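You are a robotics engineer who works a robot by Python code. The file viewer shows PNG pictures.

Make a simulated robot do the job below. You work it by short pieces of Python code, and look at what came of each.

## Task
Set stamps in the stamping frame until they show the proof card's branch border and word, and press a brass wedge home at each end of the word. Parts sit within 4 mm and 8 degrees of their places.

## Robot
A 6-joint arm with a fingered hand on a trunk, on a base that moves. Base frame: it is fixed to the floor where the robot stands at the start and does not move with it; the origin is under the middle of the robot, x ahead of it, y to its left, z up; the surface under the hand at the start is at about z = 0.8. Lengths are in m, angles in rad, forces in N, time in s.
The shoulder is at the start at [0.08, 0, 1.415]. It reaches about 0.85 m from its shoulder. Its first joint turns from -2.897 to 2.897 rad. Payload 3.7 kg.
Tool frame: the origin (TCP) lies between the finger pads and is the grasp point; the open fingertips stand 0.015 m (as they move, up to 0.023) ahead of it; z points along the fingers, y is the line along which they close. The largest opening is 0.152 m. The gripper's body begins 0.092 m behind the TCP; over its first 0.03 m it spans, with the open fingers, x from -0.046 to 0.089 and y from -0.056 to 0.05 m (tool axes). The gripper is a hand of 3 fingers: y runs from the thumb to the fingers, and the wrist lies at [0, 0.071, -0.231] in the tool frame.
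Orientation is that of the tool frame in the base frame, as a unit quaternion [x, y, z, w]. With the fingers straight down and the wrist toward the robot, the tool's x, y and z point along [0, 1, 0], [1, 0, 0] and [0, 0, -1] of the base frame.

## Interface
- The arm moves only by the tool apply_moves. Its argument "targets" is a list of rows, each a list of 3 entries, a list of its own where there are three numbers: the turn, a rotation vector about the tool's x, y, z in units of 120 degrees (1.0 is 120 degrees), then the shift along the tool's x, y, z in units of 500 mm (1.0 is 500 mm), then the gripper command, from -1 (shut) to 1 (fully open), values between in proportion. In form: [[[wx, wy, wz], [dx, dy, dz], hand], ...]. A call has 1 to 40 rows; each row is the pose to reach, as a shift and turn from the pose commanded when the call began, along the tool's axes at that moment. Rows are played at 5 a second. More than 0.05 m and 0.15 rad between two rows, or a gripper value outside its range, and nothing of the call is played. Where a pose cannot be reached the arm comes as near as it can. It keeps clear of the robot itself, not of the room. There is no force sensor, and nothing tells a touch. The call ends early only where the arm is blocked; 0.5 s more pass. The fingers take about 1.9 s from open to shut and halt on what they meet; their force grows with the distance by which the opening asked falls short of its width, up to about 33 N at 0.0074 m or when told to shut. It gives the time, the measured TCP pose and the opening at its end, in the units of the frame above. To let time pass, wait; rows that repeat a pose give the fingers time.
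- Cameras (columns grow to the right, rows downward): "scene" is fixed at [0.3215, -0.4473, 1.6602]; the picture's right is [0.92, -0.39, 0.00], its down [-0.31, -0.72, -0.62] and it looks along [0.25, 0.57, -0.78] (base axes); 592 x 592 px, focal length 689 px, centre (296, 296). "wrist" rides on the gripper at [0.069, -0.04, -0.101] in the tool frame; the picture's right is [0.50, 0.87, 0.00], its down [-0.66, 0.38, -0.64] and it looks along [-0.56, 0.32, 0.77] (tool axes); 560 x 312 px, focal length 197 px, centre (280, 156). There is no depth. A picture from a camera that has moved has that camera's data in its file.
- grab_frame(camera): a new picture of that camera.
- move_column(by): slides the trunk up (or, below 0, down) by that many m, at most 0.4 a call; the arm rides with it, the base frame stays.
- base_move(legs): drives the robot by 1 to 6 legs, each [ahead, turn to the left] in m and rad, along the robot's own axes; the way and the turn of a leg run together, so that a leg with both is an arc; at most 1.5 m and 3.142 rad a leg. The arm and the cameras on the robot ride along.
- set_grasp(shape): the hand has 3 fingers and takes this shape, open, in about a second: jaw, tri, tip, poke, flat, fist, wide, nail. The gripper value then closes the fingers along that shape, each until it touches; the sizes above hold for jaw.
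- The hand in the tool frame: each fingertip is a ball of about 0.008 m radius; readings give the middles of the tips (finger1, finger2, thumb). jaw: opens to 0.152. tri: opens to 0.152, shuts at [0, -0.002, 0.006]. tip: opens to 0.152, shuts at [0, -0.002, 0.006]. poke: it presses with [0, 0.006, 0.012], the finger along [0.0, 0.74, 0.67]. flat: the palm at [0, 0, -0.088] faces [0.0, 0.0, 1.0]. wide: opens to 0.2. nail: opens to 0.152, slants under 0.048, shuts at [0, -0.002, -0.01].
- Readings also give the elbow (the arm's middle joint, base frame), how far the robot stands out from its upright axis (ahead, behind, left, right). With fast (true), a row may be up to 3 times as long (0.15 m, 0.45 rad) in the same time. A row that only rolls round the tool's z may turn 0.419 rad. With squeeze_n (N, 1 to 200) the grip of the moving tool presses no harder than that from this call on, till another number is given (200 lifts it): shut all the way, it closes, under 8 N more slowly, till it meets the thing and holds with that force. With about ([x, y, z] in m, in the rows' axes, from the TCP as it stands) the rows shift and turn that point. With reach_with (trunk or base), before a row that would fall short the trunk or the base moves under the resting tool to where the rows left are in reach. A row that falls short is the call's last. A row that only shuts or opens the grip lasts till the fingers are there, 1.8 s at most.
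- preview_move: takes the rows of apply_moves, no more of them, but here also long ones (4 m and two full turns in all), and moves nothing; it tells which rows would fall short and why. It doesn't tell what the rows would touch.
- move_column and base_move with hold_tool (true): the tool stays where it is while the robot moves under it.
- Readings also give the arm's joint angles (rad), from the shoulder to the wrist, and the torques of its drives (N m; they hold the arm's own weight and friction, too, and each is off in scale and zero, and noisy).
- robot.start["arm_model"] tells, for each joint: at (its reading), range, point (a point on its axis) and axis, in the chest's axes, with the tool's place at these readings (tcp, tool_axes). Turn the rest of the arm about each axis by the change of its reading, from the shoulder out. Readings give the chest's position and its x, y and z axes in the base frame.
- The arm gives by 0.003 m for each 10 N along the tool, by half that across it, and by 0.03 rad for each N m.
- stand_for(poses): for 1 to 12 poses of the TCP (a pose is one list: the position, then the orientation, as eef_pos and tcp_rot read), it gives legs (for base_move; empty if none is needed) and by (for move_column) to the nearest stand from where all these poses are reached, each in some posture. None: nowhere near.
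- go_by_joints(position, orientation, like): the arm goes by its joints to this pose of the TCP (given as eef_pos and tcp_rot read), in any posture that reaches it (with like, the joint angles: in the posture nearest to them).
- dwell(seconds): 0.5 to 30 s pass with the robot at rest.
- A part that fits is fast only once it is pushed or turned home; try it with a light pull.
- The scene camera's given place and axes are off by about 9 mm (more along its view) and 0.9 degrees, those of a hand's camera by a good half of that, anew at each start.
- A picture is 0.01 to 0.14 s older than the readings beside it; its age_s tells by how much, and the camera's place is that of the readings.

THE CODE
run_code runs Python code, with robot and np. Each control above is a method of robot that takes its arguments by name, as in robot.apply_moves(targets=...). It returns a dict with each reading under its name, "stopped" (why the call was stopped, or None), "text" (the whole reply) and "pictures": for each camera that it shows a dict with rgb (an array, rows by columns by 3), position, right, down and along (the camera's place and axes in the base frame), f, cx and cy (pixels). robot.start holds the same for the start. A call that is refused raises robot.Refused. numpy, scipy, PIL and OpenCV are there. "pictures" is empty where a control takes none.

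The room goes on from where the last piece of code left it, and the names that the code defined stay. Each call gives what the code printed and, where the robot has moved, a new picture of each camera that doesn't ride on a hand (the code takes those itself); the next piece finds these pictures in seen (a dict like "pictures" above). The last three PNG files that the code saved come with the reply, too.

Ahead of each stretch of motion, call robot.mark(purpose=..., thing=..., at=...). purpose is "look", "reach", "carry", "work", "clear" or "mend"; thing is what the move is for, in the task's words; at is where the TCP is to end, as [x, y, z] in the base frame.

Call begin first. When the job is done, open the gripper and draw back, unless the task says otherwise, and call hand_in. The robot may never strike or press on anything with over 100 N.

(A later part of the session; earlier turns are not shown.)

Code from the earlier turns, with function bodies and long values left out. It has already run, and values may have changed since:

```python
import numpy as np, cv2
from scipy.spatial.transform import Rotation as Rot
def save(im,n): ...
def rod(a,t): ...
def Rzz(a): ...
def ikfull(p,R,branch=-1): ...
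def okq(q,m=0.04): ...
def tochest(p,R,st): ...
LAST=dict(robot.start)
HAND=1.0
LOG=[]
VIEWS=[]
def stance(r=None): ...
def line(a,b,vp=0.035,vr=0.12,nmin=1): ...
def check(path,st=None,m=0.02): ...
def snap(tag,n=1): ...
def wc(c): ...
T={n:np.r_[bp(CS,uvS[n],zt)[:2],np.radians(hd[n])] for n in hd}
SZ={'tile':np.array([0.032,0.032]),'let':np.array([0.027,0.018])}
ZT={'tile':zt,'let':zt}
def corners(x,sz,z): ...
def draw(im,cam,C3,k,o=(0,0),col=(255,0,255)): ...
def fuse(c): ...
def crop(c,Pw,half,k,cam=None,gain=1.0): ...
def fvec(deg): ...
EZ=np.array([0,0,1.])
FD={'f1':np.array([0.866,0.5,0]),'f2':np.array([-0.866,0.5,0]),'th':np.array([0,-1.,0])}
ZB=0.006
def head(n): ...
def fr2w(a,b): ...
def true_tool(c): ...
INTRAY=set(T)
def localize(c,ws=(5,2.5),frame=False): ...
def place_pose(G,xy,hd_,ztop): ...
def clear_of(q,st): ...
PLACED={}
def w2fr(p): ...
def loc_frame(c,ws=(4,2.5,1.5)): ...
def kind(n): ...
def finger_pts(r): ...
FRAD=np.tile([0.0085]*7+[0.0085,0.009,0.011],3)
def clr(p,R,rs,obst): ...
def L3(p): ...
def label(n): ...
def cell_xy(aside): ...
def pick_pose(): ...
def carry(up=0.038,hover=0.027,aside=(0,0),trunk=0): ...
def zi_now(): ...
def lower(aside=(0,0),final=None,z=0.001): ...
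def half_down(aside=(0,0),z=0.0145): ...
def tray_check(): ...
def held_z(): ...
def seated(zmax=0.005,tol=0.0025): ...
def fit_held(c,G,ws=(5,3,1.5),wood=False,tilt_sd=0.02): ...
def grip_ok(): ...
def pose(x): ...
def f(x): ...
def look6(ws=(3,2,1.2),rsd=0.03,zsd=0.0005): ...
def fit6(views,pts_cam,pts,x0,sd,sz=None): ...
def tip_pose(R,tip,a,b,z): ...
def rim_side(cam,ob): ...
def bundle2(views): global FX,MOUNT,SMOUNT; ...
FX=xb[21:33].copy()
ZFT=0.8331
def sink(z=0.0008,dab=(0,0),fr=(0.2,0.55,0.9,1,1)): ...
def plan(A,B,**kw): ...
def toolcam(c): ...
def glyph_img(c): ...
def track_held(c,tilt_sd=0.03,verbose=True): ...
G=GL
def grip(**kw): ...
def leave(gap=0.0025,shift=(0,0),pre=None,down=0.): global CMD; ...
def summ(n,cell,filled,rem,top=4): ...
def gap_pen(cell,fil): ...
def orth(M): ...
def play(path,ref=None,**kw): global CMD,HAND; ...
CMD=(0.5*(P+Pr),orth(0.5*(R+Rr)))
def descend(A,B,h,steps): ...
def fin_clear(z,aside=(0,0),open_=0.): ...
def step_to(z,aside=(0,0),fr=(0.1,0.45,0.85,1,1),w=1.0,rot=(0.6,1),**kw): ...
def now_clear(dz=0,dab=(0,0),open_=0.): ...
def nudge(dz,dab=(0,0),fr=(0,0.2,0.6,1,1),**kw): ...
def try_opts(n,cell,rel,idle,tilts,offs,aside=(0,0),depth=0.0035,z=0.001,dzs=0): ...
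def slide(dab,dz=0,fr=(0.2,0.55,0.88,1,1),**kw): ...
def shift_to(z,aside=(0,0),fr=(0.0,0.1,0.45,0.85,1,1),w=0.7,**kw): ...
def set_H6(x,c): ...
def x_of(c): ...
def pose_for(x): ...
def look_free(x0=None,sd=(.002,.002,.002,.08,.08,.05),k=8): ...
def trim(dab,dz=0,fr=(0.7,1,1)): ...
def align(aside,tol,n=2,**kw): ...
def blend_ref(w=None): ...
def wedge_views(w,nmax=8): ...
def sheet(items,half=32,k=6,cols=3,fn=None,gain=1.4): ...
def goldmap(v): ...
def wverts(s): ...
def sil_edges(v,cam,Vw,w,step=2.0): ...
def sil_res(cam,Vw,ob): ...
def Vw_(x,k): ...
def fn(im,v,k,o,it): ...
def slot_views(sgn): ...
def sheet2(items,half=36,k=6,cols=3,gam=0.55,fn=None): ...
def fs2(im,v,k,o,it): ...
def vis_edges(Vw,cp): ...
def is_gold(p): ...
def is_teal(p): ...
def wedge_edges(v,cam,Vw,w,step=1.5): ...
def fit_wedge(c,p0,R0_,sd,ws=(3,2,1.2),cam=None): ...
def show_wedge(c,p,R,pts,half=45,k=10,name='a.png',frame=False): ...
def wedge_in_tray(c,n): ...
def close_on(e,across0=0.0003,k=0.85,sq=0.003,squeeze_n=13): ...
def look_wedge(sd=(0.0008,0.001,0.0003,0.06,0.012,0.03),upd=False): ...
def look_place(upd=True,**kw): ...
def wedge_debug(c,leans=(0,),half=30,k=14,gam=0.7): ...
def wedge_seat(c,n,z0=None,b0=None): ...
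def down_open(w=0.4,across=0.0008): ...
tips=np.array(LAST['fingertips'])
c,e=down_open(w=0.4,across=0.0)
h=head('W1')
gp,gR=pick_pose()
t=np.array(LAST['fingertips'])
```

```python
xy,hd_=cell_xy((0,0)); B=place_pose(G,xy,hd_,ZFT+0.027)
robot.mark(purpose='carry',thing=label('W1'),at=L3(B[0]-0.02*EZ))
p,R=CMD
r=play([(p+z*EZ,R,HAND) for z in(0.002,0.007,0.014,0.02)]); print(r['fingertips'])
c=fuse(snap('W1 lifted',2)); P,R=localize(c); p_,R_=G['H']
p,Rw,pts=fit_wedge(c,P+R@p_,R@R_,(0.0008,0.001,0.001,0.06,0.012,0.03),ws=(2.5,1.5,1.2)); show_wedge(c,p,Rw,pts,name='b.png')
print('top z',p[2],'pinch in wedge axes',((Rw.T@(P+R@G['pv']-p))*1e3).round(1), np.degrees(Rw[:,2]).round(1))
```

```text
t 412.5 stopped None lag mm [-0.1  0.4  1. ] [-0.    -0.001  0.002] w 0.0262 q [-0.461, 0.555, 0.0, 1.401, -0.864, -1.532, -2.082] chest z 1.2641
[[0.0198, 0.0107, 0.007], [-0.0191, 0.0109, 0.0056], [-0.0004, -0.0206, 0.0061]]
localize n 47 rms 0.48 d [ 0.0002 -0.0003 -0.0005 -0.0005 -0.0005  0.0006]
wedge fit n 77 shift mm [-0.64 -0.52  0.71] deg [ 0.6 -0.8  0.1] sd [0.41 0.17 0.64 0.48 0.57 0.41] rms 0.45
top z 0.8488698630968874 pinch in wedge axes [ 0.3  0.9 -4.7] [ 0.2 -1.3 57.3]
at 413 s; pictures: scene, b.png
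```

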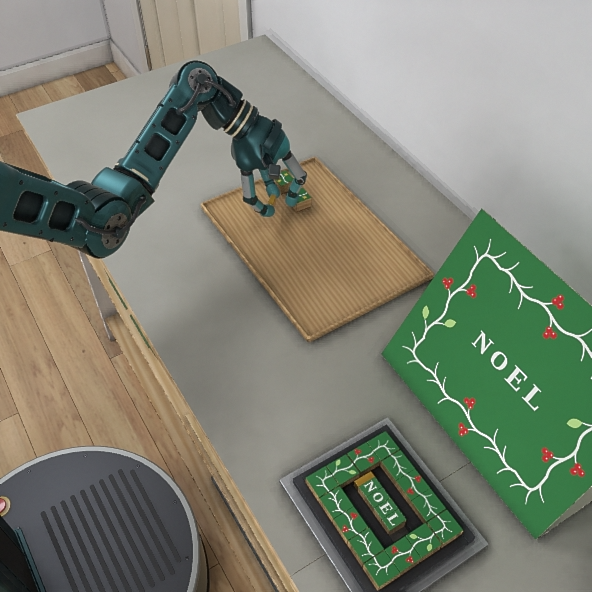

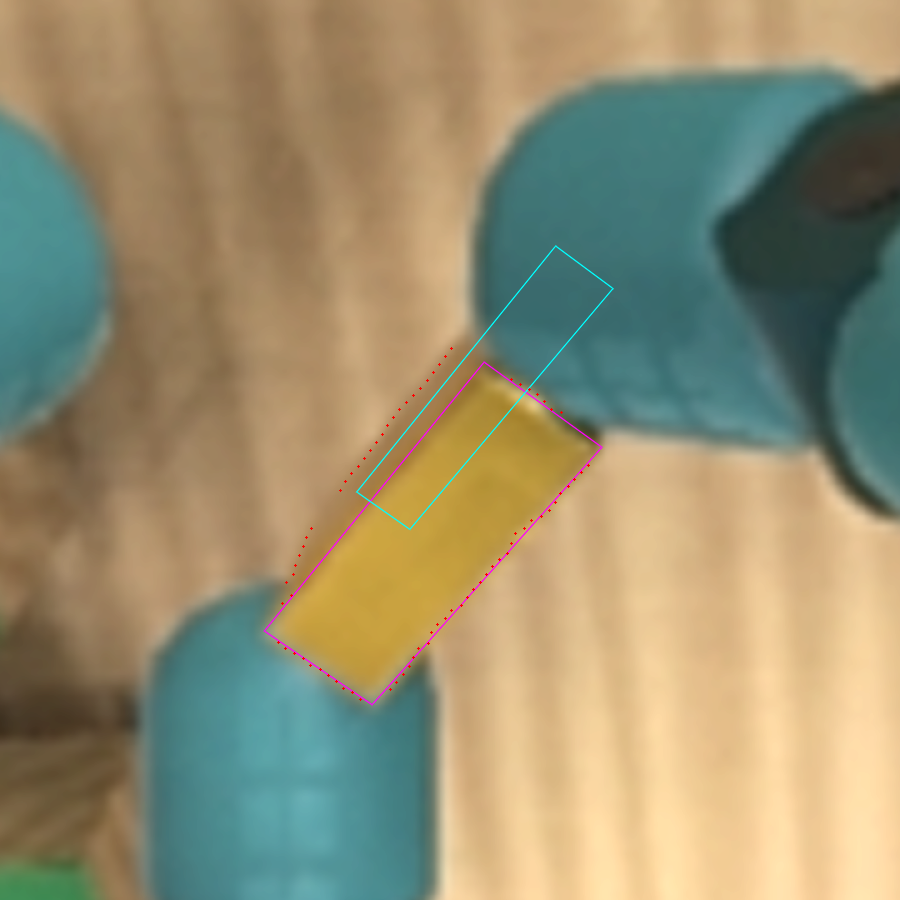

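```python
H1=(R.T@(p-P),R.T@Rw); G['H']=(0.5*(G['H'][0]+H1[0]),Rot.from_matrix([G['H'][1],H1[1]]).mean().as_matrix())
c=carry(up=0.02,hover=0.027)
print(LAST['fingertips']); print(fin_clear(0.0135),fin_clear(0.007),fin_clear(0.007,open_=0.0018))
```

```text
plan rows 18 card 0.045 low(mid) 0.833 elbow 0.994 bad [] qend [ 0.78  0.57  0.    1.42 -0.63 -1.26 -2.43]
t 417.3 stopped None lag mm [-0.6 -0.6 -0.9] [ 0.003  0.002 -0.001] w 0.0265 q [0.789, 0.564, 0.0, 1.424, -0.63, -1.255, -2.429] chest z 1.2641
frame loc n 55 318 rms 0.32 d [ 0.001   0.0003  0.     -0.0011  0.0024  0.001 ]
wedge fit n 74 shift mm [0.67 0.33 0.15] deg [-3.7 -0.4  0. ] sd [0.19 0.09 0.28 0.42 0.48 0.42] rms 0.34
stamp vs cell: top mm [-0.65  1.15] foot mm [-0.52 -0.23] ztop 0.8602 turn 0.12 lean 3.80
[('N', [0.2, 26.7]), ('O', [0.1, 9.7]), ('E', [0.4, -7.0]), ('L', [0.1, -23.9])]
[[0.0195, 0.0109, 0.0064], [-0.0191, 0.0109, 0.0056], [-0.0004, -0.0206, 0.0061]]
{} {'B3': 0.6, 'F2': 0.4, 'L': 0.1, 'P2': 0.5, 'P1': 1.7} {'B3': 1.0, 'F2': 0.8, 'L': 1.1, 'P2': -0.8, 'P1': 0.2}
at 417 s; pictures: scene, a.png
```

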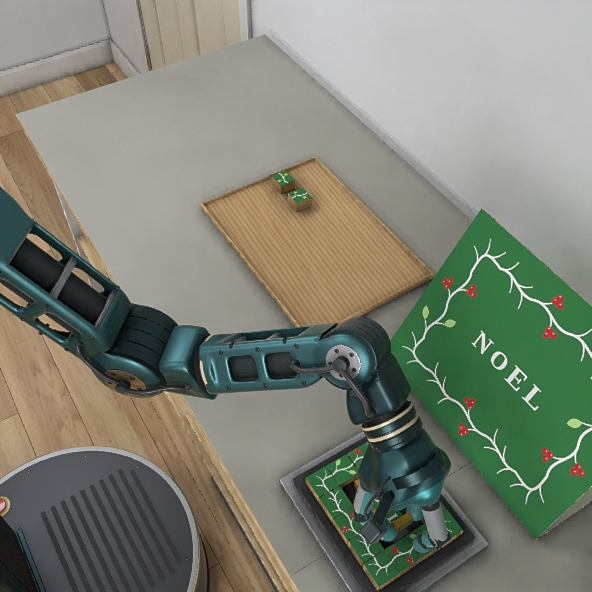

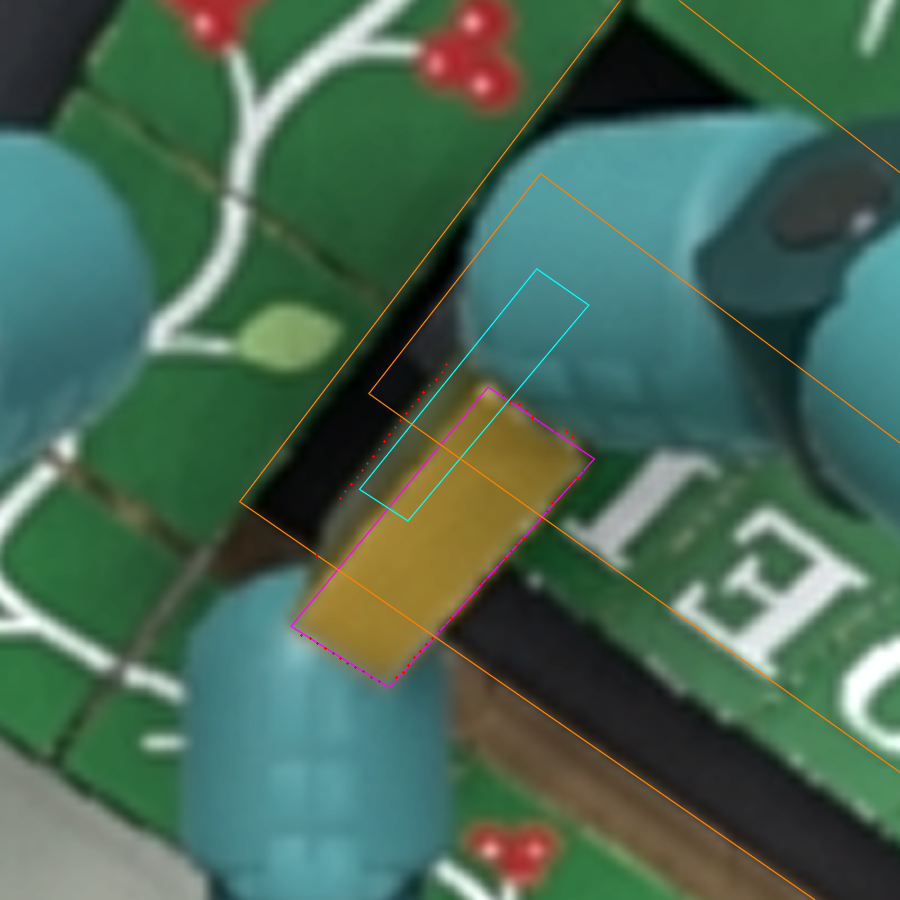

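```python
c=shift_to(0.0138,aside=(0,0.0005),w=0.6)
print(now_clear(dz=-0.006),now_clear(dz=-0.006,open_=0.0018))
```

```text
t 419.2 stopped None lag mm [-0.5  1.2  0.6] [ 0.002  0.001 -0.002] w 0.0263 q [0.785, 0.555, 0.0, 1.391, -0.641, -1.223, -2.4] chest z 1.2641
torques [-0.61, 14.32, -0.61, 5.17, -0.45, 0.63, -0.27] tips [[0.0185, 0.0111, 0.0075], [-0.0191, 0.0109, 0.0056], [-0.0004, -0.0206, 0.0061]]
frame loc n 50 339 rms 0.32 d [-0.0002 -0.0001  0.0003 -0.0014 -0.0006 -0.0012]
wedge fit n 65 shift mm [-0.69 -0.4   0.01] deg [ 0.7 -0.5  0.5] sd [0.18 0.11 0.28 0.54 0.49 0.54] rms 0.39
stamp vs cell: top mm [-0.49  0.99] foot mm [-0.15 -0.17] ztop 0.8473 turn 0.63 lean 3.29
{'B3': 1.9, 'L': 0.2, 'P2': 1.3, 'P1': 2.2} {'B3': 2.7, 'L': 1.3, 'P2': -0.1, 'P1': 0.7}
at 419 s; pictures: scene, a.png
```

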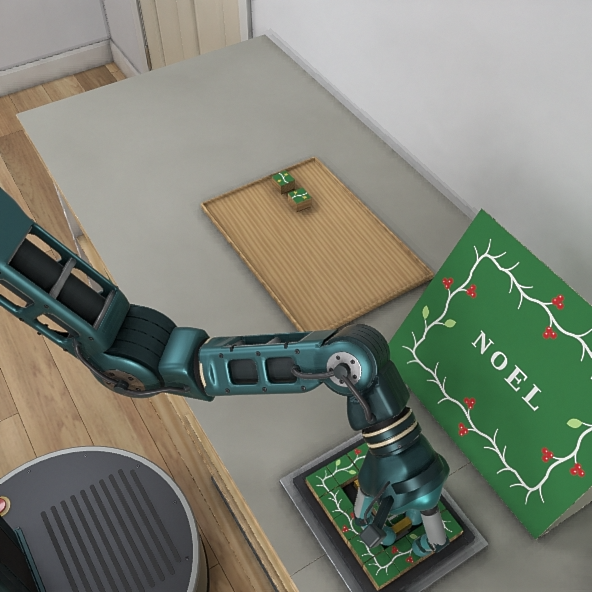

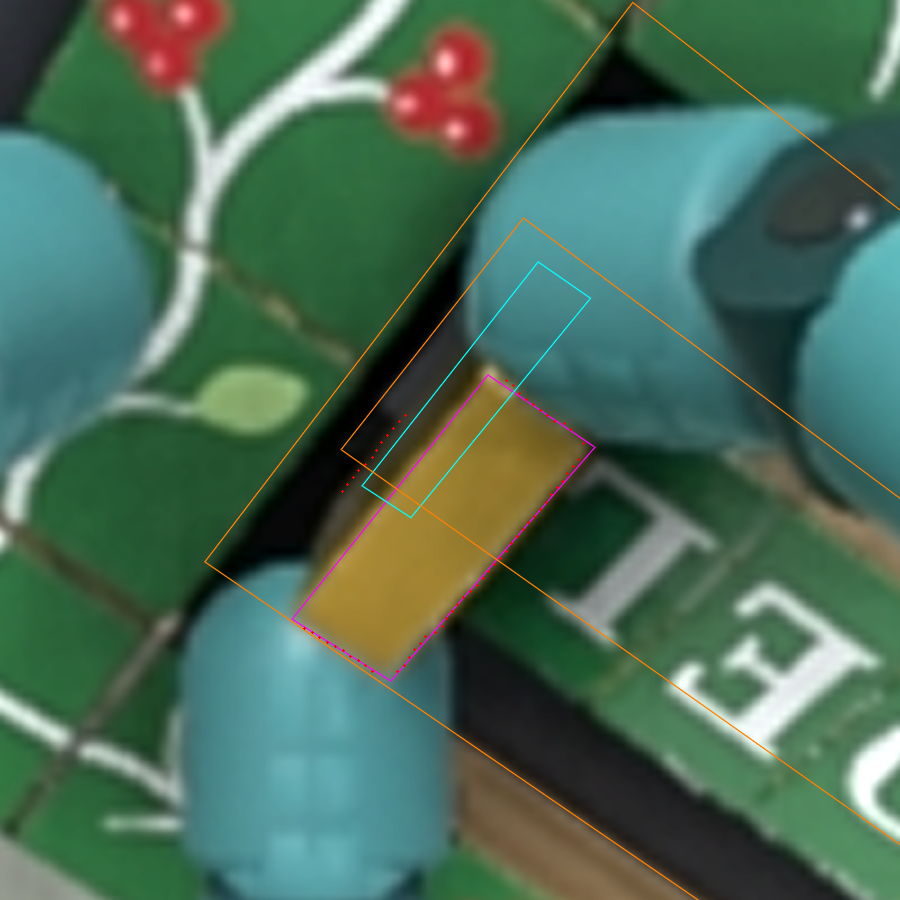

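```python
r=trim((0.0,-0.0003),dz=-0.0066,fr=(0.35,0.75,1,1)); print(r['joint torques'],r['fingertips'])
c=look_wedge(sd=(0.0008,0.001,0.001,0.06,0.02,0.03))
print(now_clear(),now_clear(open_=0.0018))
```

```text
t 420.5 stopped None lag mm [0.5 0.4 1.6] [ 0.002  0.001 -0.002] w 0.0256 q [0.785, 0.553, 0.0, 1.374, -0.644, -1.208, -2.388] chest z 1.2641
[-0.67, 13.61, -0.65, 5.07, -0.46, 0.57, -0.22] [[0.0191, 0.0109, 0.0055], [-0.0183, 0.0112, 0.0076], [-0.0004, -0.0206, 0.0061]]
frame loc n 52 358 rms 0.29 d [ 0.0001  0.0003 -0.0002 -0.0014 -0.0005 -0.0002]
wedge fit n 57 shift mm [ 0.85  0.04 -0.69] deg [-1.1  2.6  0. ] sd [0.42 0.22 0.71 0.76 0.73 0.49] rms 0.52
stamp vs cell: top mm [0.77 0.37] foot mm [ 0.19 -1.18] ztop 0.8413 turn 0.49 lean 4.52
{'B3': 1.5, 'L': 1.0, 'P2': 2.0, 'P1': 2.4} {'B3': 2.3, 'L': 2.0, 'P2': 0.6, 'P1': 1.0}
at 421 s; pictures: scene, a.png
```

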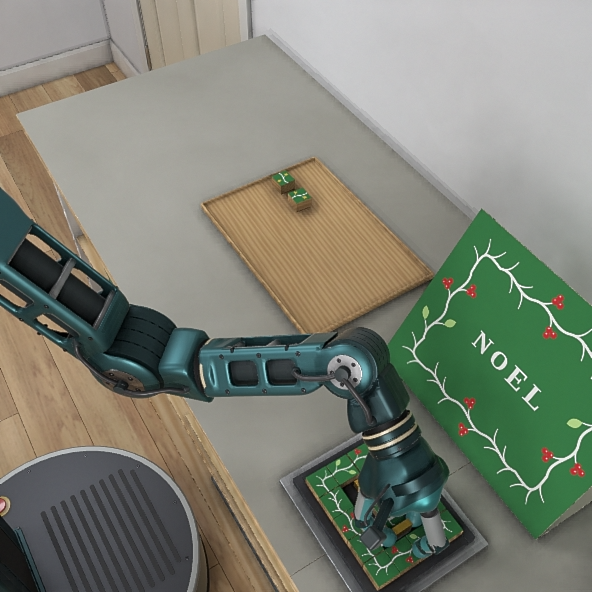

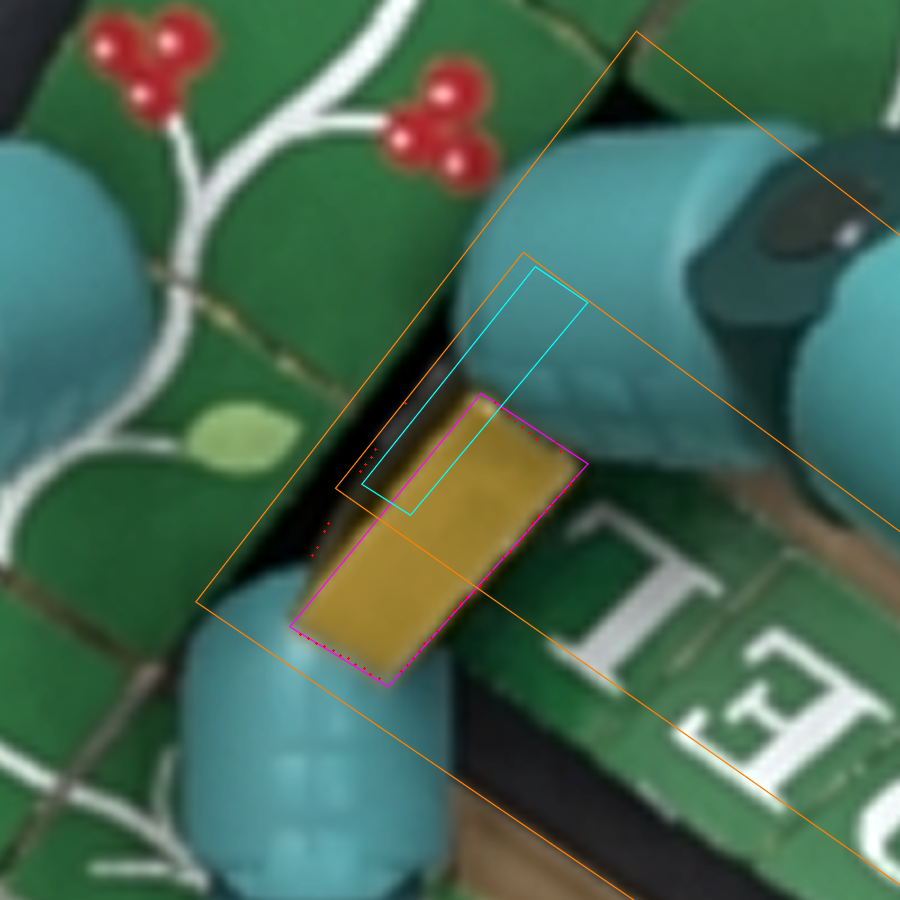

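```python
c=leave(gap=0.0017,down=0.0007)
p1,R1=wedge_seat(c,'W1',z0=0.832,b0=-0.0382)
```

```text
t 422.8 stopped None lag mm [-0.1  1.4 -0.2] [ 0.001  0.    -0.001] w 0.0346 q [0.785, 0.564, 0.0, 1.421, -0.634, -1.255, -2.424] chest z 1.264
frame loc n 53 340 rms 0.29 d [ 0.0004  0.0003 -0.0002 -0.0008  0.0015  0.0001]
wedge fit n 30 shift mm [-0.   -0.15  0.59] deg [-1.1  0.1 -0.3] sd [0.48 0.2  0.92 1.15 1.68 0.98] rms 0.31
W1 top at [ -0.   -38.35] z 0.8326 vs letters -0.5 mm [-1.1  0.1 -0.3]
at 423 s; pictures: scene, b.png, a.png
```

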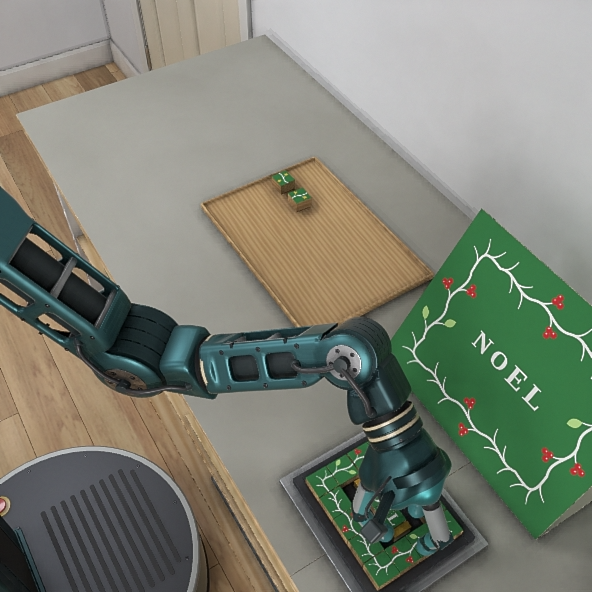

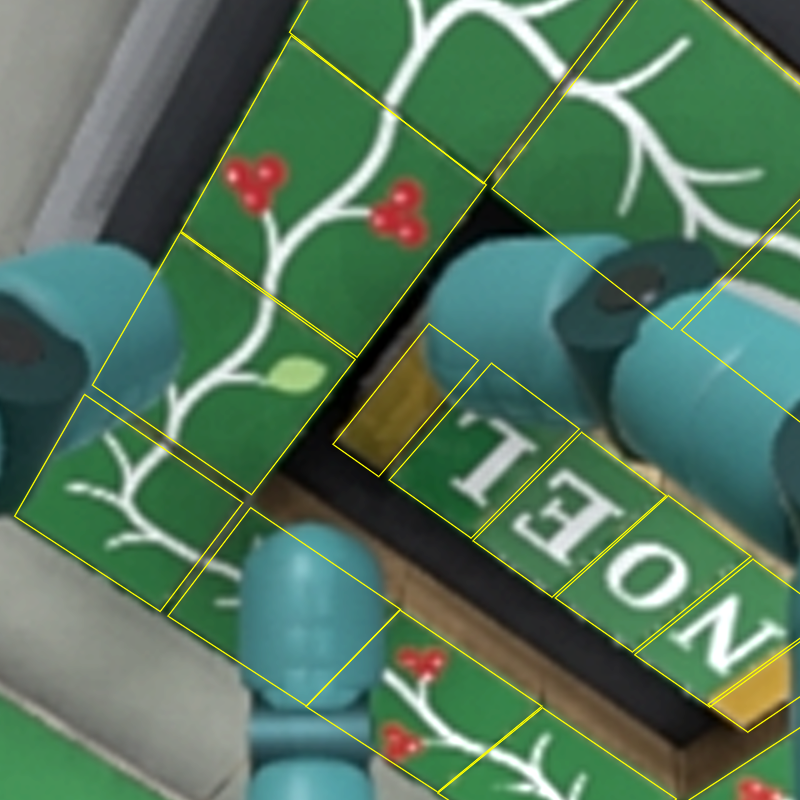

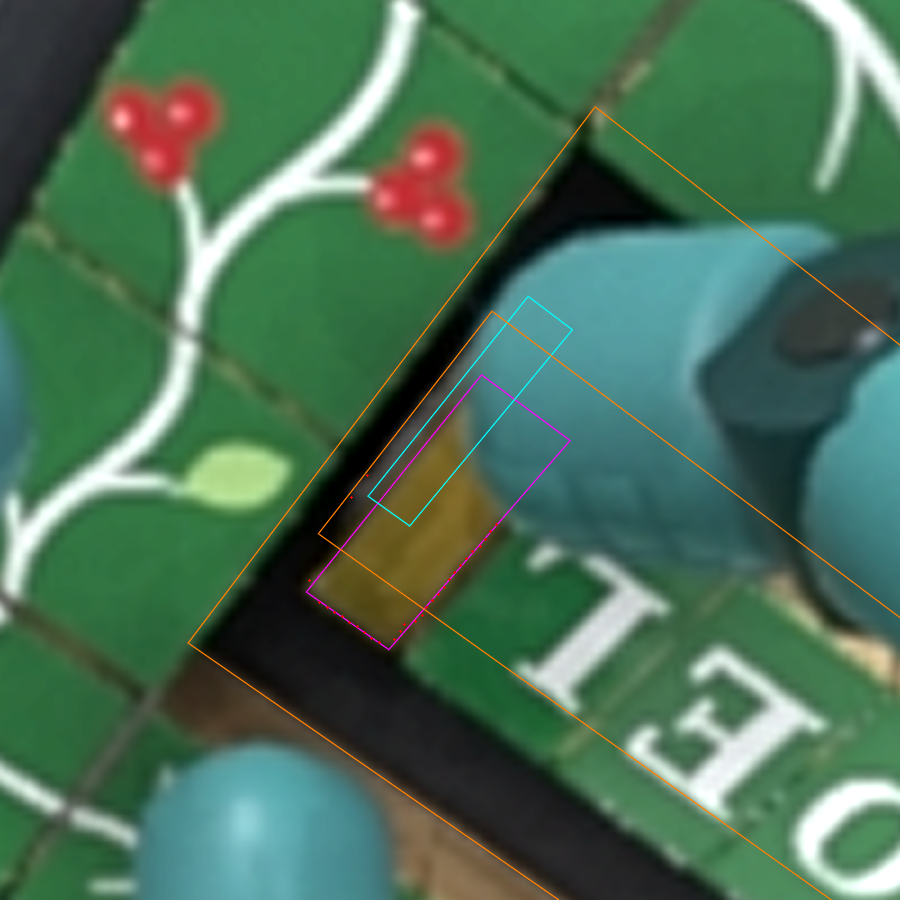

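```python
print(FD,ZB,FX,np.degrees(FX[2]))
print(LAST['fingertips'],LAST['grip_width'],HAND)
c_before=c
p2,R2=wedge_seat(c,'W2',z0=0.832,b0=0.0392)
```

```text
{'f1': array([0.866, 0.5  , 0.   ]), 'f2': array([-0.866,  0.5  ,  0.   ]), 'th': array([ 0., -1.,  0.])} 0.006 [ 0.54601502 -0.16212147  0.14546895  0.8213928   0.12816922  0.16065852
  0.06337101  0.0950638   0.02692014  0.08809528  0.15147506  0.18341706] 8.334756976984476
[[0.0233, 0.0126, 0.0063], [-0.024, 0.0137, 0.006], [0.0, -0.0255, 0.0059]] 0.0346 -0.5252826060532393
wedge fit n 14 shift mm [-0.01 -0.07 -0.84] deg [-0.1  0.  -0.1] sd [0.43 0.67 0.89 1.61 1.58 1.43] rms 0.37
W2 top at [-1.000e-02  3.913e+01] z 0.8312 vs letters -1.9 mm [-0.1  0.  -0.1]
at 423 s; pictures: a.png
```

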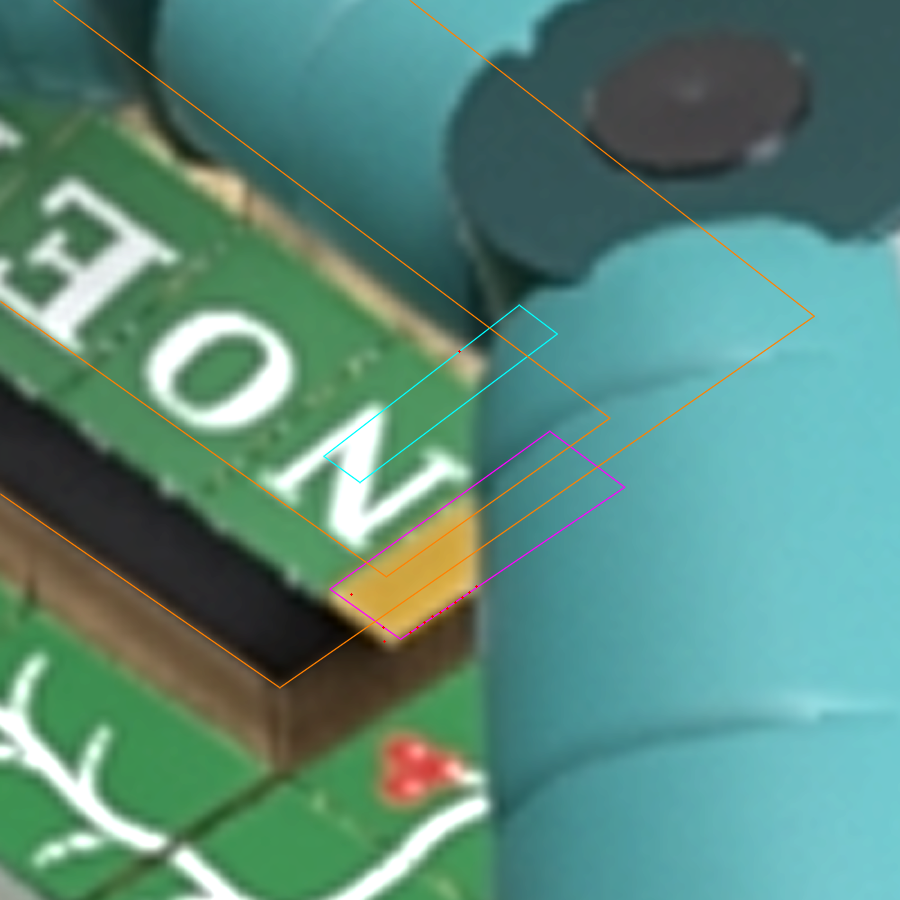

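```python
th=np.degrees(FX[2]); Av=fvec(th); Bv=fvec(th+90)
Rc=CMD[1]
def level(R):
    z=R[:,2]; ax=np.cross(z,-EZ); s=np.linalg.norm(ax); return rod(ax/s,np.arcsin(s))@R
R0l=level(Rc); print('yaw of tool x',np.degrees(np.arctan2(R0l[1,0],R0l[0,0])))
def press_R(f,tilt,yaw=0):
    R=Rzz(np.radians(yaw))@R0l; d=R@FD[f]
    return rod(np.cross(EZ,d),np.radians(tilt))@R
rr=0.0268; st=stance()
for f in('f1','f2'):
  for yaw in(-30,0,30):
    R=press_R(f,14,yaw); tip=FD[f]*rr+[0,0,ZB]
    out=[]
    for b in(-0.0396,0.0408):
        p=tip_pose(R,tip,0,b,0.8318+0.008); q=ikfull(*tochest(p,R,st))
        zs=[round(float((p+R@(FD[g]*rr+[0,0,ZB]))[2]),4) for g in FD]
        out.append((np.round(q,2).tolist() if q is not None else None,okq(q,0.05),round(clear_of(q,st)[0],3)))
    d=R@FD[f]; print(f,yaw,'turn %.0f'%np.degrees(Rot.from_matrix(Rc.T@R).magnitude()),'radial a,b',round(d@Av,2),round(d@Bv,2),zs,out)
print(finger_pts(rr).round(4)[:12],FRAD[:12])
```

```text
yaw of tool x -168.72095842304233
f1 -30 turn 32 radial a,b -0.53 0.81 [0.8398, 0.8495, 0.8495] [([0.8, 0.68, 0.0, 1.2, -0.72, -1.42, -1.86], True, np.float64(0.101)), ([0.67, 0.52, 0.0, 1.51, -0.77, -1.61, -1.87], True, np.float64(0.101))]
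f1 0 turn 15 radial a,b -0.86 0.44 [0.8398, 0.8495, 0.8495] [([0.87, 0.59, 0.0, 1.37, -0.36, -1.2, -2.4], True, np.float64(0.098)), ([0.75, 0.42, 0.0, 1.67, -0.44, -1.36, -2.34], True, np.float64(0.098))]
f1 30 turn 35 radial a,b -0.97 -0.05 [0.8398, 0.8495, 0.8495] [([0.97, 0.58, 0.0, 1.39, 0.13, -1.14, -3.02], False, np.float64(0.095)), ([0.86, 0.4, 0.0, 1.71, 0.04, -1.27, -2.9], True, np.float64(0.095))]
f2 -30 turn 34 radial a,b 0.97 0.05 [0.8495, 0.8398, 0.8495] [([0.77, 0.9, 0.0, 0.76, -0.84, -1.58, -1.97], True, np.float64(0.113)), ([0.65, 0.68, 0.0, 1.2, -0.87, -1.81, -2.06], True, np.float64(0.113))]
f2 0 turn 14 radial a,b 0.81 0.53 [0.8495, 0.8398, 0.8495] [([0.79, 0.7, 0.0, 1.16, -0.67, -1.34, -2.5], True, np.float64(0.119)), ([0.67, 0.53, 0.0, 1.48, -0.72, -1.53, -2.5], True, np.float64(0.12))]
f2 30 turn 32 radial a,b 0.44 0.86 [0.8495, 0.8398, 0.8495] [([0.86, 0.6, 0.0, 1.36, -0.29, -1.16, -3.06], False, np.float64(0.133)), ([0.73, 0.43, 0.0, 1.65, -0.37, -1.32, -2.99], False, np.float64(0.134))]
[[ 0.0232  0.0134  0.0065]
 [ 0.0253  0.0146  0.0041]
 [ 0.0274  0.0158  0.0016]
 [ 0.0295  0.0171 -0.0008]
 [ 0.0317  0.0183 -0.0033]
 [ 0.0345  0.0199 -0.0065]
 [ 0.0373  0.0215 -0.0098]
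 [ 0.0415  0.024  -0.0214]
 [ 0.0457  0.0264 -0.033 ]
 [ 0.0493  0.0285 -0.043 ]
 [-0.0232  0.0134  0.0065]
 [-0.0253  0.0146  0.0041]] [0.0085 0.0085 0.0085 0.0085 0.0085 0.0085 0.0085 0.0085 0.009  0.011
 0.0085 0.0085]
at 423 s; pictures: none, as the robot has not moved
```

```python
PR=press_R('f2',14,-15); TIP=FD['f2']*0.0270+[0,0,ZB]
def tipw(P,R,tip=None): 
    w_=P+R@(TIP if tip is None else tip); return np.r_[w2fr(w_)*1e3,w_[2]*1e3].round(1)
bR=-0.0394; zh=0.8485
pH=tip_pose(PR,TIP,0,bR,zh)
path=line((CMD[0],CMD[1],HAND),(pH,PR,HAND),vp=0.012,vr=0.11); path+= [path[-1]]
ob={n:(x,SZ[kind(n)]+0.0004,ZFT) for n,x in PLACED.items()}
print(len(path),check(path)[0],[round(min(clr(p,R,(0.027,),ob).values())*1e3,1) for p,R,_ in path])
assert not check(path)[0]
robot.mark(purpose='reach',thing=label('W1'),at=L3(tip_pose(PR,TIP,0,bR,0.8398)))
r=play(path,ref=blend_ref(0.6)); assert r['stopped'] is None
c=fuse(snap('press R hover',3)); P,R=loc_frame(c); print('tip at',tipw(P,R),tipw(P,R,np.array(r['fingertips'][1])),r['fingertips'],r['joint torques'])
p1,R1=wedge_seat(c,'W1',z0=0.832,b0=-0.0383)
```

```text
6 [] [12.0, 9.9, 8.5, 7.3, 6.4, 6.4]
t 424.2 stopped None lag mm [ 0.8 -0.7 -0.3] [0.    0.003 0.004] w 0.0346 q [0.777, 0.794, 0.0, 1.005, -0.789, -1.484, -2.25] chest z 1.264
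frame loc n 59 371 rms 0.29 d [ 0.0001 -0.0001  0.0004  0.0008  0.0012 -0.0004]
tip at [ 8.000e-01 -4.010e+01  8.486e+02] [  1.4 -40.1 848.4] [[0.0233, 0.0126, 0.0063], [-0.024, 0.0137, 0.006], [0.0, -0.0255, 0.0059]] [-0.2, 16.13, -0.84, 4.68, -0.57, 0.21, -0.25]
wedge fit n 27 shift mm [-0.16  1.28 -1.62] deg [ 1.6 -0.3 -0.2] sd [0.46 0.32 1.31 1.04 1.66 1.15] rms 0.55
W1 top at [ -0.16 -37.02] z 0.8304 vs letters -2.7 mm [ 1.6 -0.3 -0.2]
at 424 s; pictures: scene, a.png
```

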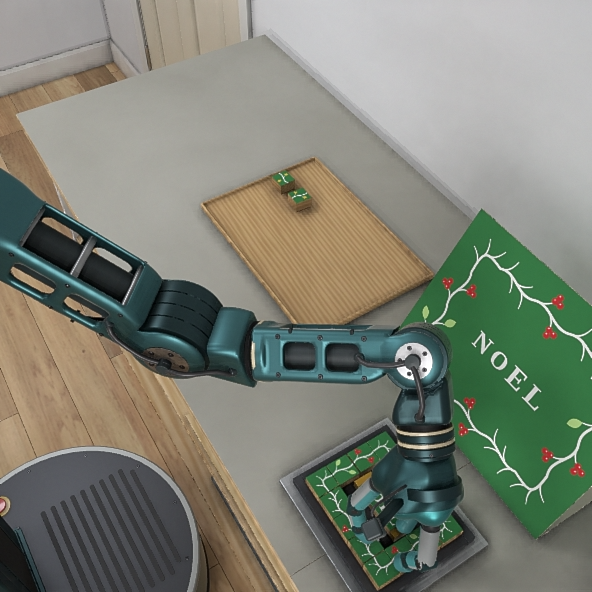

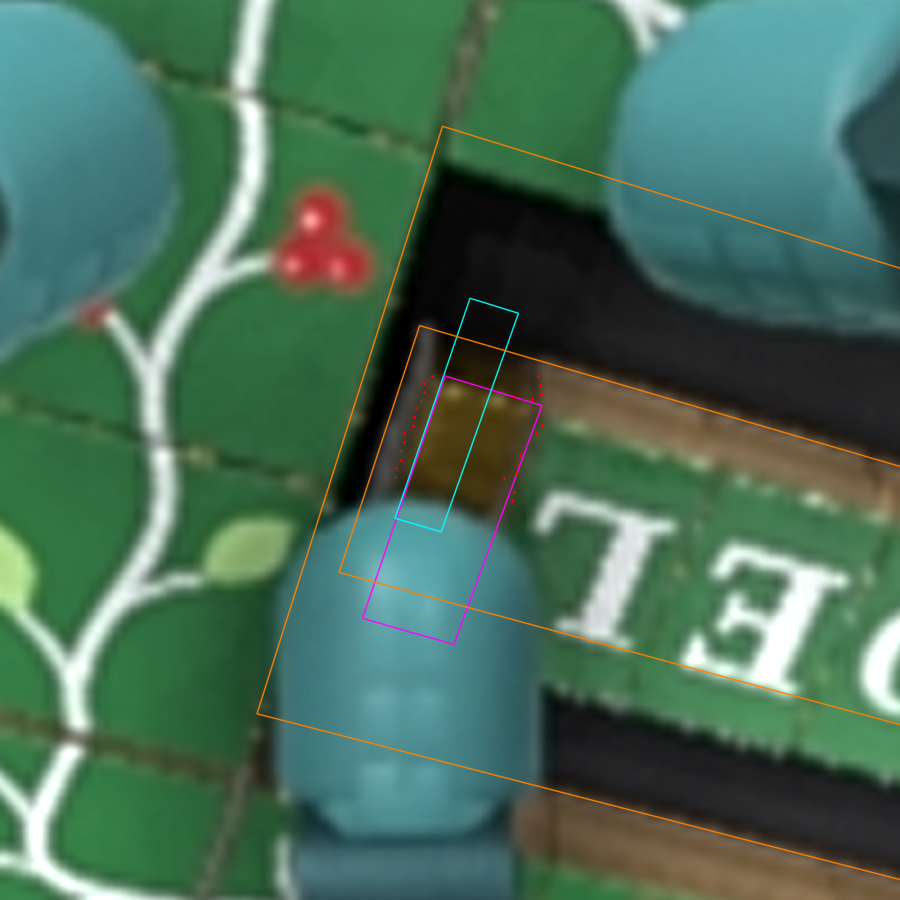

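```python
c_hR=c
p,R=CMD; d=-0.0007*Av+0.0007*Bv
robot.mark(purpose='work',thing=label('W1'),at=L3(p+d-0.0088*EZ))
pTop=p+d
r=play([(pTop-z*EZ,R,HAND) for z in(0.002,0.0055,0.009,0.012,0.0145,0.016,0.0165,0.0165)])
print(r['fingertips'],r['joint torques'])
c=fuse(snap('press R',3)); P,R=loc_frame(c); print('tips at',[tipw(P,R,np.array(t)).tolist() for t in r['fingertips']])
k=7; cam=wc(c); im,o=crop(c,np.r_[fr2w(0,-0.038),ZFT],62,k,gain=1.4)
for m,x in PLACED.items(): draw(im,cam,corners(x,SZ[kind(m)],ZFT),k,o,(255,255,0))
save(im,'a.png')
```

```text
t 426.3 stopped None lag mm [2.1 1.3 5.4] [ 0.004 -0.01   0.003] w 0.0352 q [0.775, 0.784, 0.0, 0.986, -0.789, -1.456, -2.22] chest z 1.2648
[[0.0233, 0.0126, 0.0063], [-0.02, 0.012, 0.005], [0.0, -0.0255, 0.0059]] [0.48, 9.73, -0.95, 1.9, 0.07, -0.46, -0.4]
frame loc n 62 372 rms 0.30 d [-0.0003  0.0003 -0.0008 -0.0012  0.0004 -0.001 ]
tips at [[-42.5, -29.4, 847.9], [-1.0, -39.5, 840.7], [-27.8, -71.6, 848.5]]
at 426 s; pictures: scene, a.png
```

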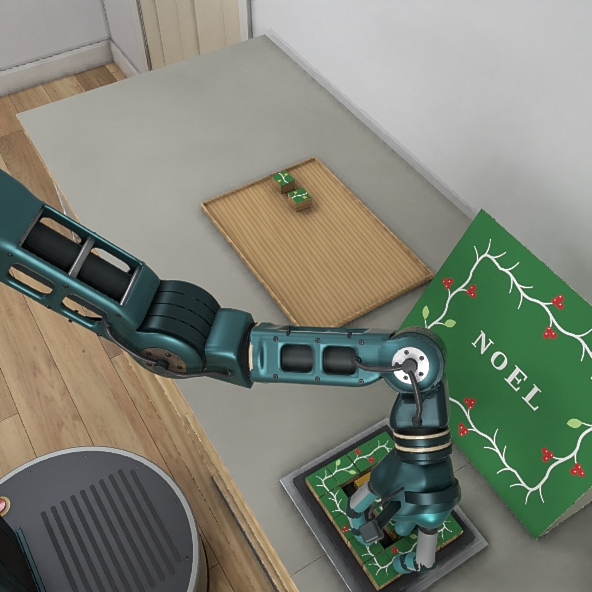

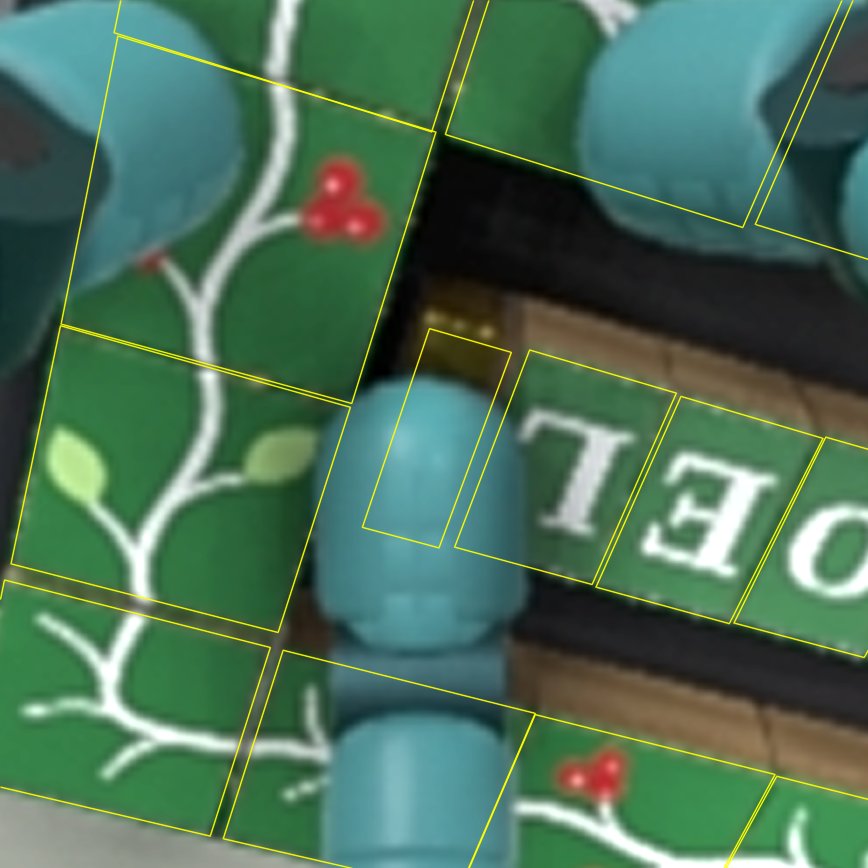

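```python
c_pR=c
pc,Rc_=LOG[-1]['p1']; CMD=(pc,Rc_)   # the arm's aim, not where it was held back
r=play([(pc-z*EZ,Rc_,HAND) for z in(0.002,0.004,0.0045,0.0045)]); CMD=LOG[-1]['p1']
print(r['fingertips'],r['joint torques'])
c=fuse(snap('press R2',3)); P,R=loc_frame(c); print('tips at',[tipw(P,R,np.array(t)).tolist() for t in r['fingertips']])
k=7; cam=wc(c); im,o=crop(c,np.r_[fr2w(0,-0.038),ZFT],62,k,gain=1.4)
for m,x in PLACED.items(): draw(im,cam,corners(x,SZ[kind(m)],ZFT),k,o,(255,255,0))
save(im,'a.png')
```

```text
t 427.6 stopped None lag mm [ 2.   1.3 10.2] [ 0.006 -0.016  0.003] w 0.0346 q [0.777, 0.784, 0.0, 0.986, -0.785, -1.45, -2.218] chest z 1.2646
[[0.0233, 0.0126, 0.0063], [-0.02, 0.012, 0.005], [0.0, -0.0255, 0.0059]] [0.75, 5.8, -0.72, -0.88, 0.53, -0.32, -0.25]
frame loc n 61 372 rms 0.29 d [ 0.      0.     -0.0007 -0.0007  0.0005 -0.0002]
tips at [[-42.6, -29.5, 848.1], [-1.0, -39.5, 841.1], [-27.7, -71.6, 848.8]]
at 428 s; pictures: scene, a.png
```

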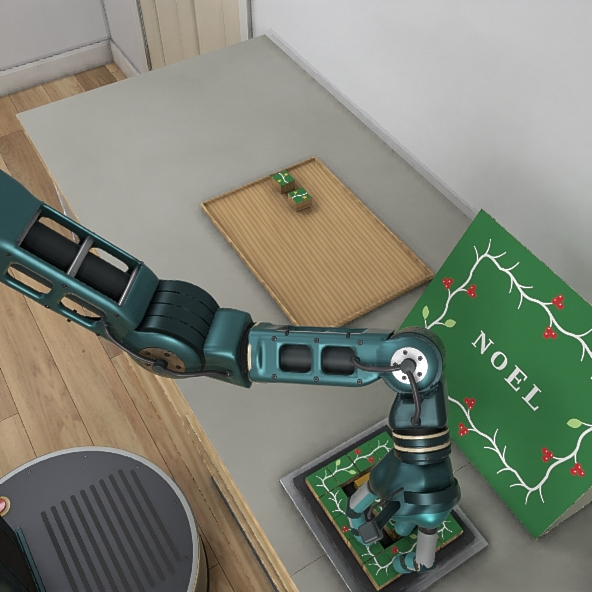

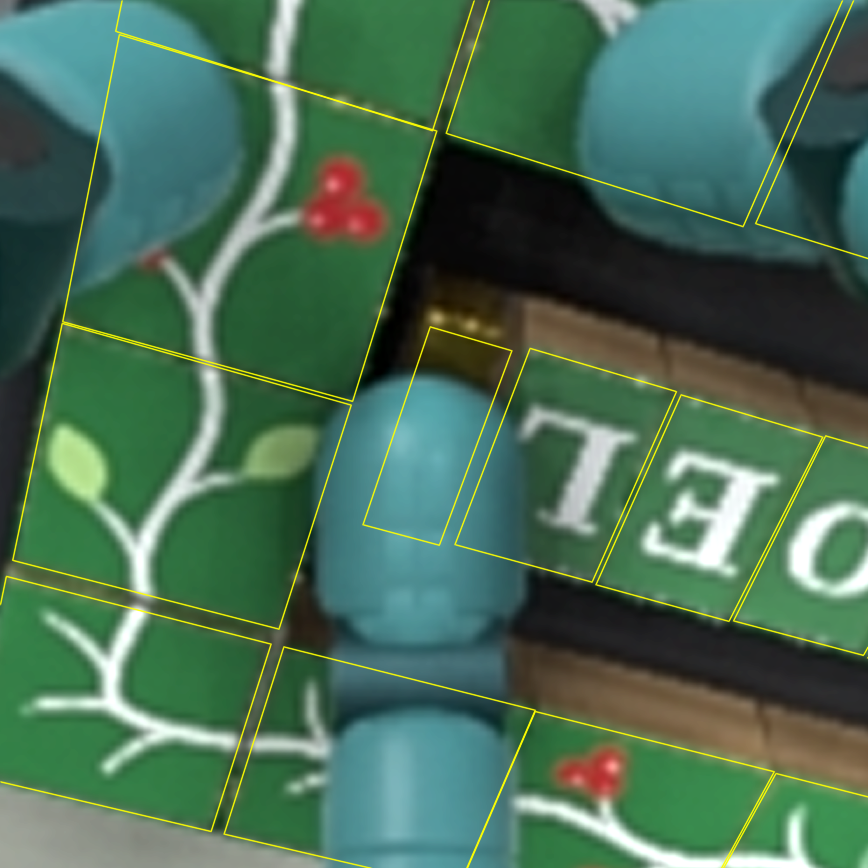

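```python
pc,Rc_=CMD; P,R=true_tool(VIEWS[-1])
print('aim tip',tipw(pc,Rc_),'hover aim tip',tipw(pTop,Rc_))
bL=0.0404; dB=bL-(-0.0394)
up=pTop+0.003*EZ; end=pTop+dB*Bv
path=[(pc+0.007*EZ,Rc_,HAND),(pc+0.015*EZ,Rc_,HAND),(pc+0.022*EZ,Rc_,HAND),(up+0.10*dB*Bv,Rc_,HAND),(up+0.38*dB*Bv+0.001*EZ,Rc_,HAND),(up+0.72*dB*Bv,Rc_,HAND),(up+0.95*dB*Bv-0.002*EZ,Rc_,HAND),(end,Rc_,HAND),(end,Rc_,HAND)]
assert not check(path)[0]; print([round(min(clr(p,R_,(0.027,),ob).values())*1e3,1) for p,R_,_ in path])
robot.mark(purpose='reach',thing=label('W2'),at=L3(end-0.008*EZ))
r=play(path); assert r['stopped'] is None
c=fuse(snap('press L hover',3)); P,R=loc_frame(c); print('tip at',tipw(P,R),tipw(P,R,np.array(r['fingertips'][1])),r['fingertips'],r['joint torques'])
k=7; cam=wc(c); im,o=crop(c,np.r_[fr2w(0,0.01),ZFT],80,k,gain=1.4); im0=im.copy()
for m,x in PLACED.items(): draw(im,cam,corners(x,SZ[kind(m)],ZFT),k,o,(255,255,0))
save(im,'a.png'); save(im0,'b.png')
```

```text
aim tip [-4.000e-01 -3.950e+01  8.273e+02] hover aim tip [-4.000e-01 -3.950e+01  8.483e+02]
[-7.8, 0.2, 7.2, 9.2, 10.2, 9.2, 7.2, 6.2, 6.2]
t 429.6 stopped None lag mm [-0.9  1.7  0.7] [ 0.005 -0.     0.002] w 0.0352 q [0.651, 0.604, 0.0, 1.381, -0.829, -1.693, -2.302] chest z 1.266
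frame loc n 84 363 rms 0.30 d [ 0.0001  0.0003 -0.0006 -0.0004  0.0001 -0.0006]
tip at [-5.000e-01  4.240e+01  8.495e+02] [ -1.3  43.2 849.7] [[0.0233, 0.0126, 0.0063], [-0.0224, 0.014, 0.0059], [0.0, -0.0255, 0.0059]] [-0.89, 13.08, -0.69, 4.48, -0.57, 0.21, -0.27]
at 430 s; pictures: scene, a.png, b.png
```

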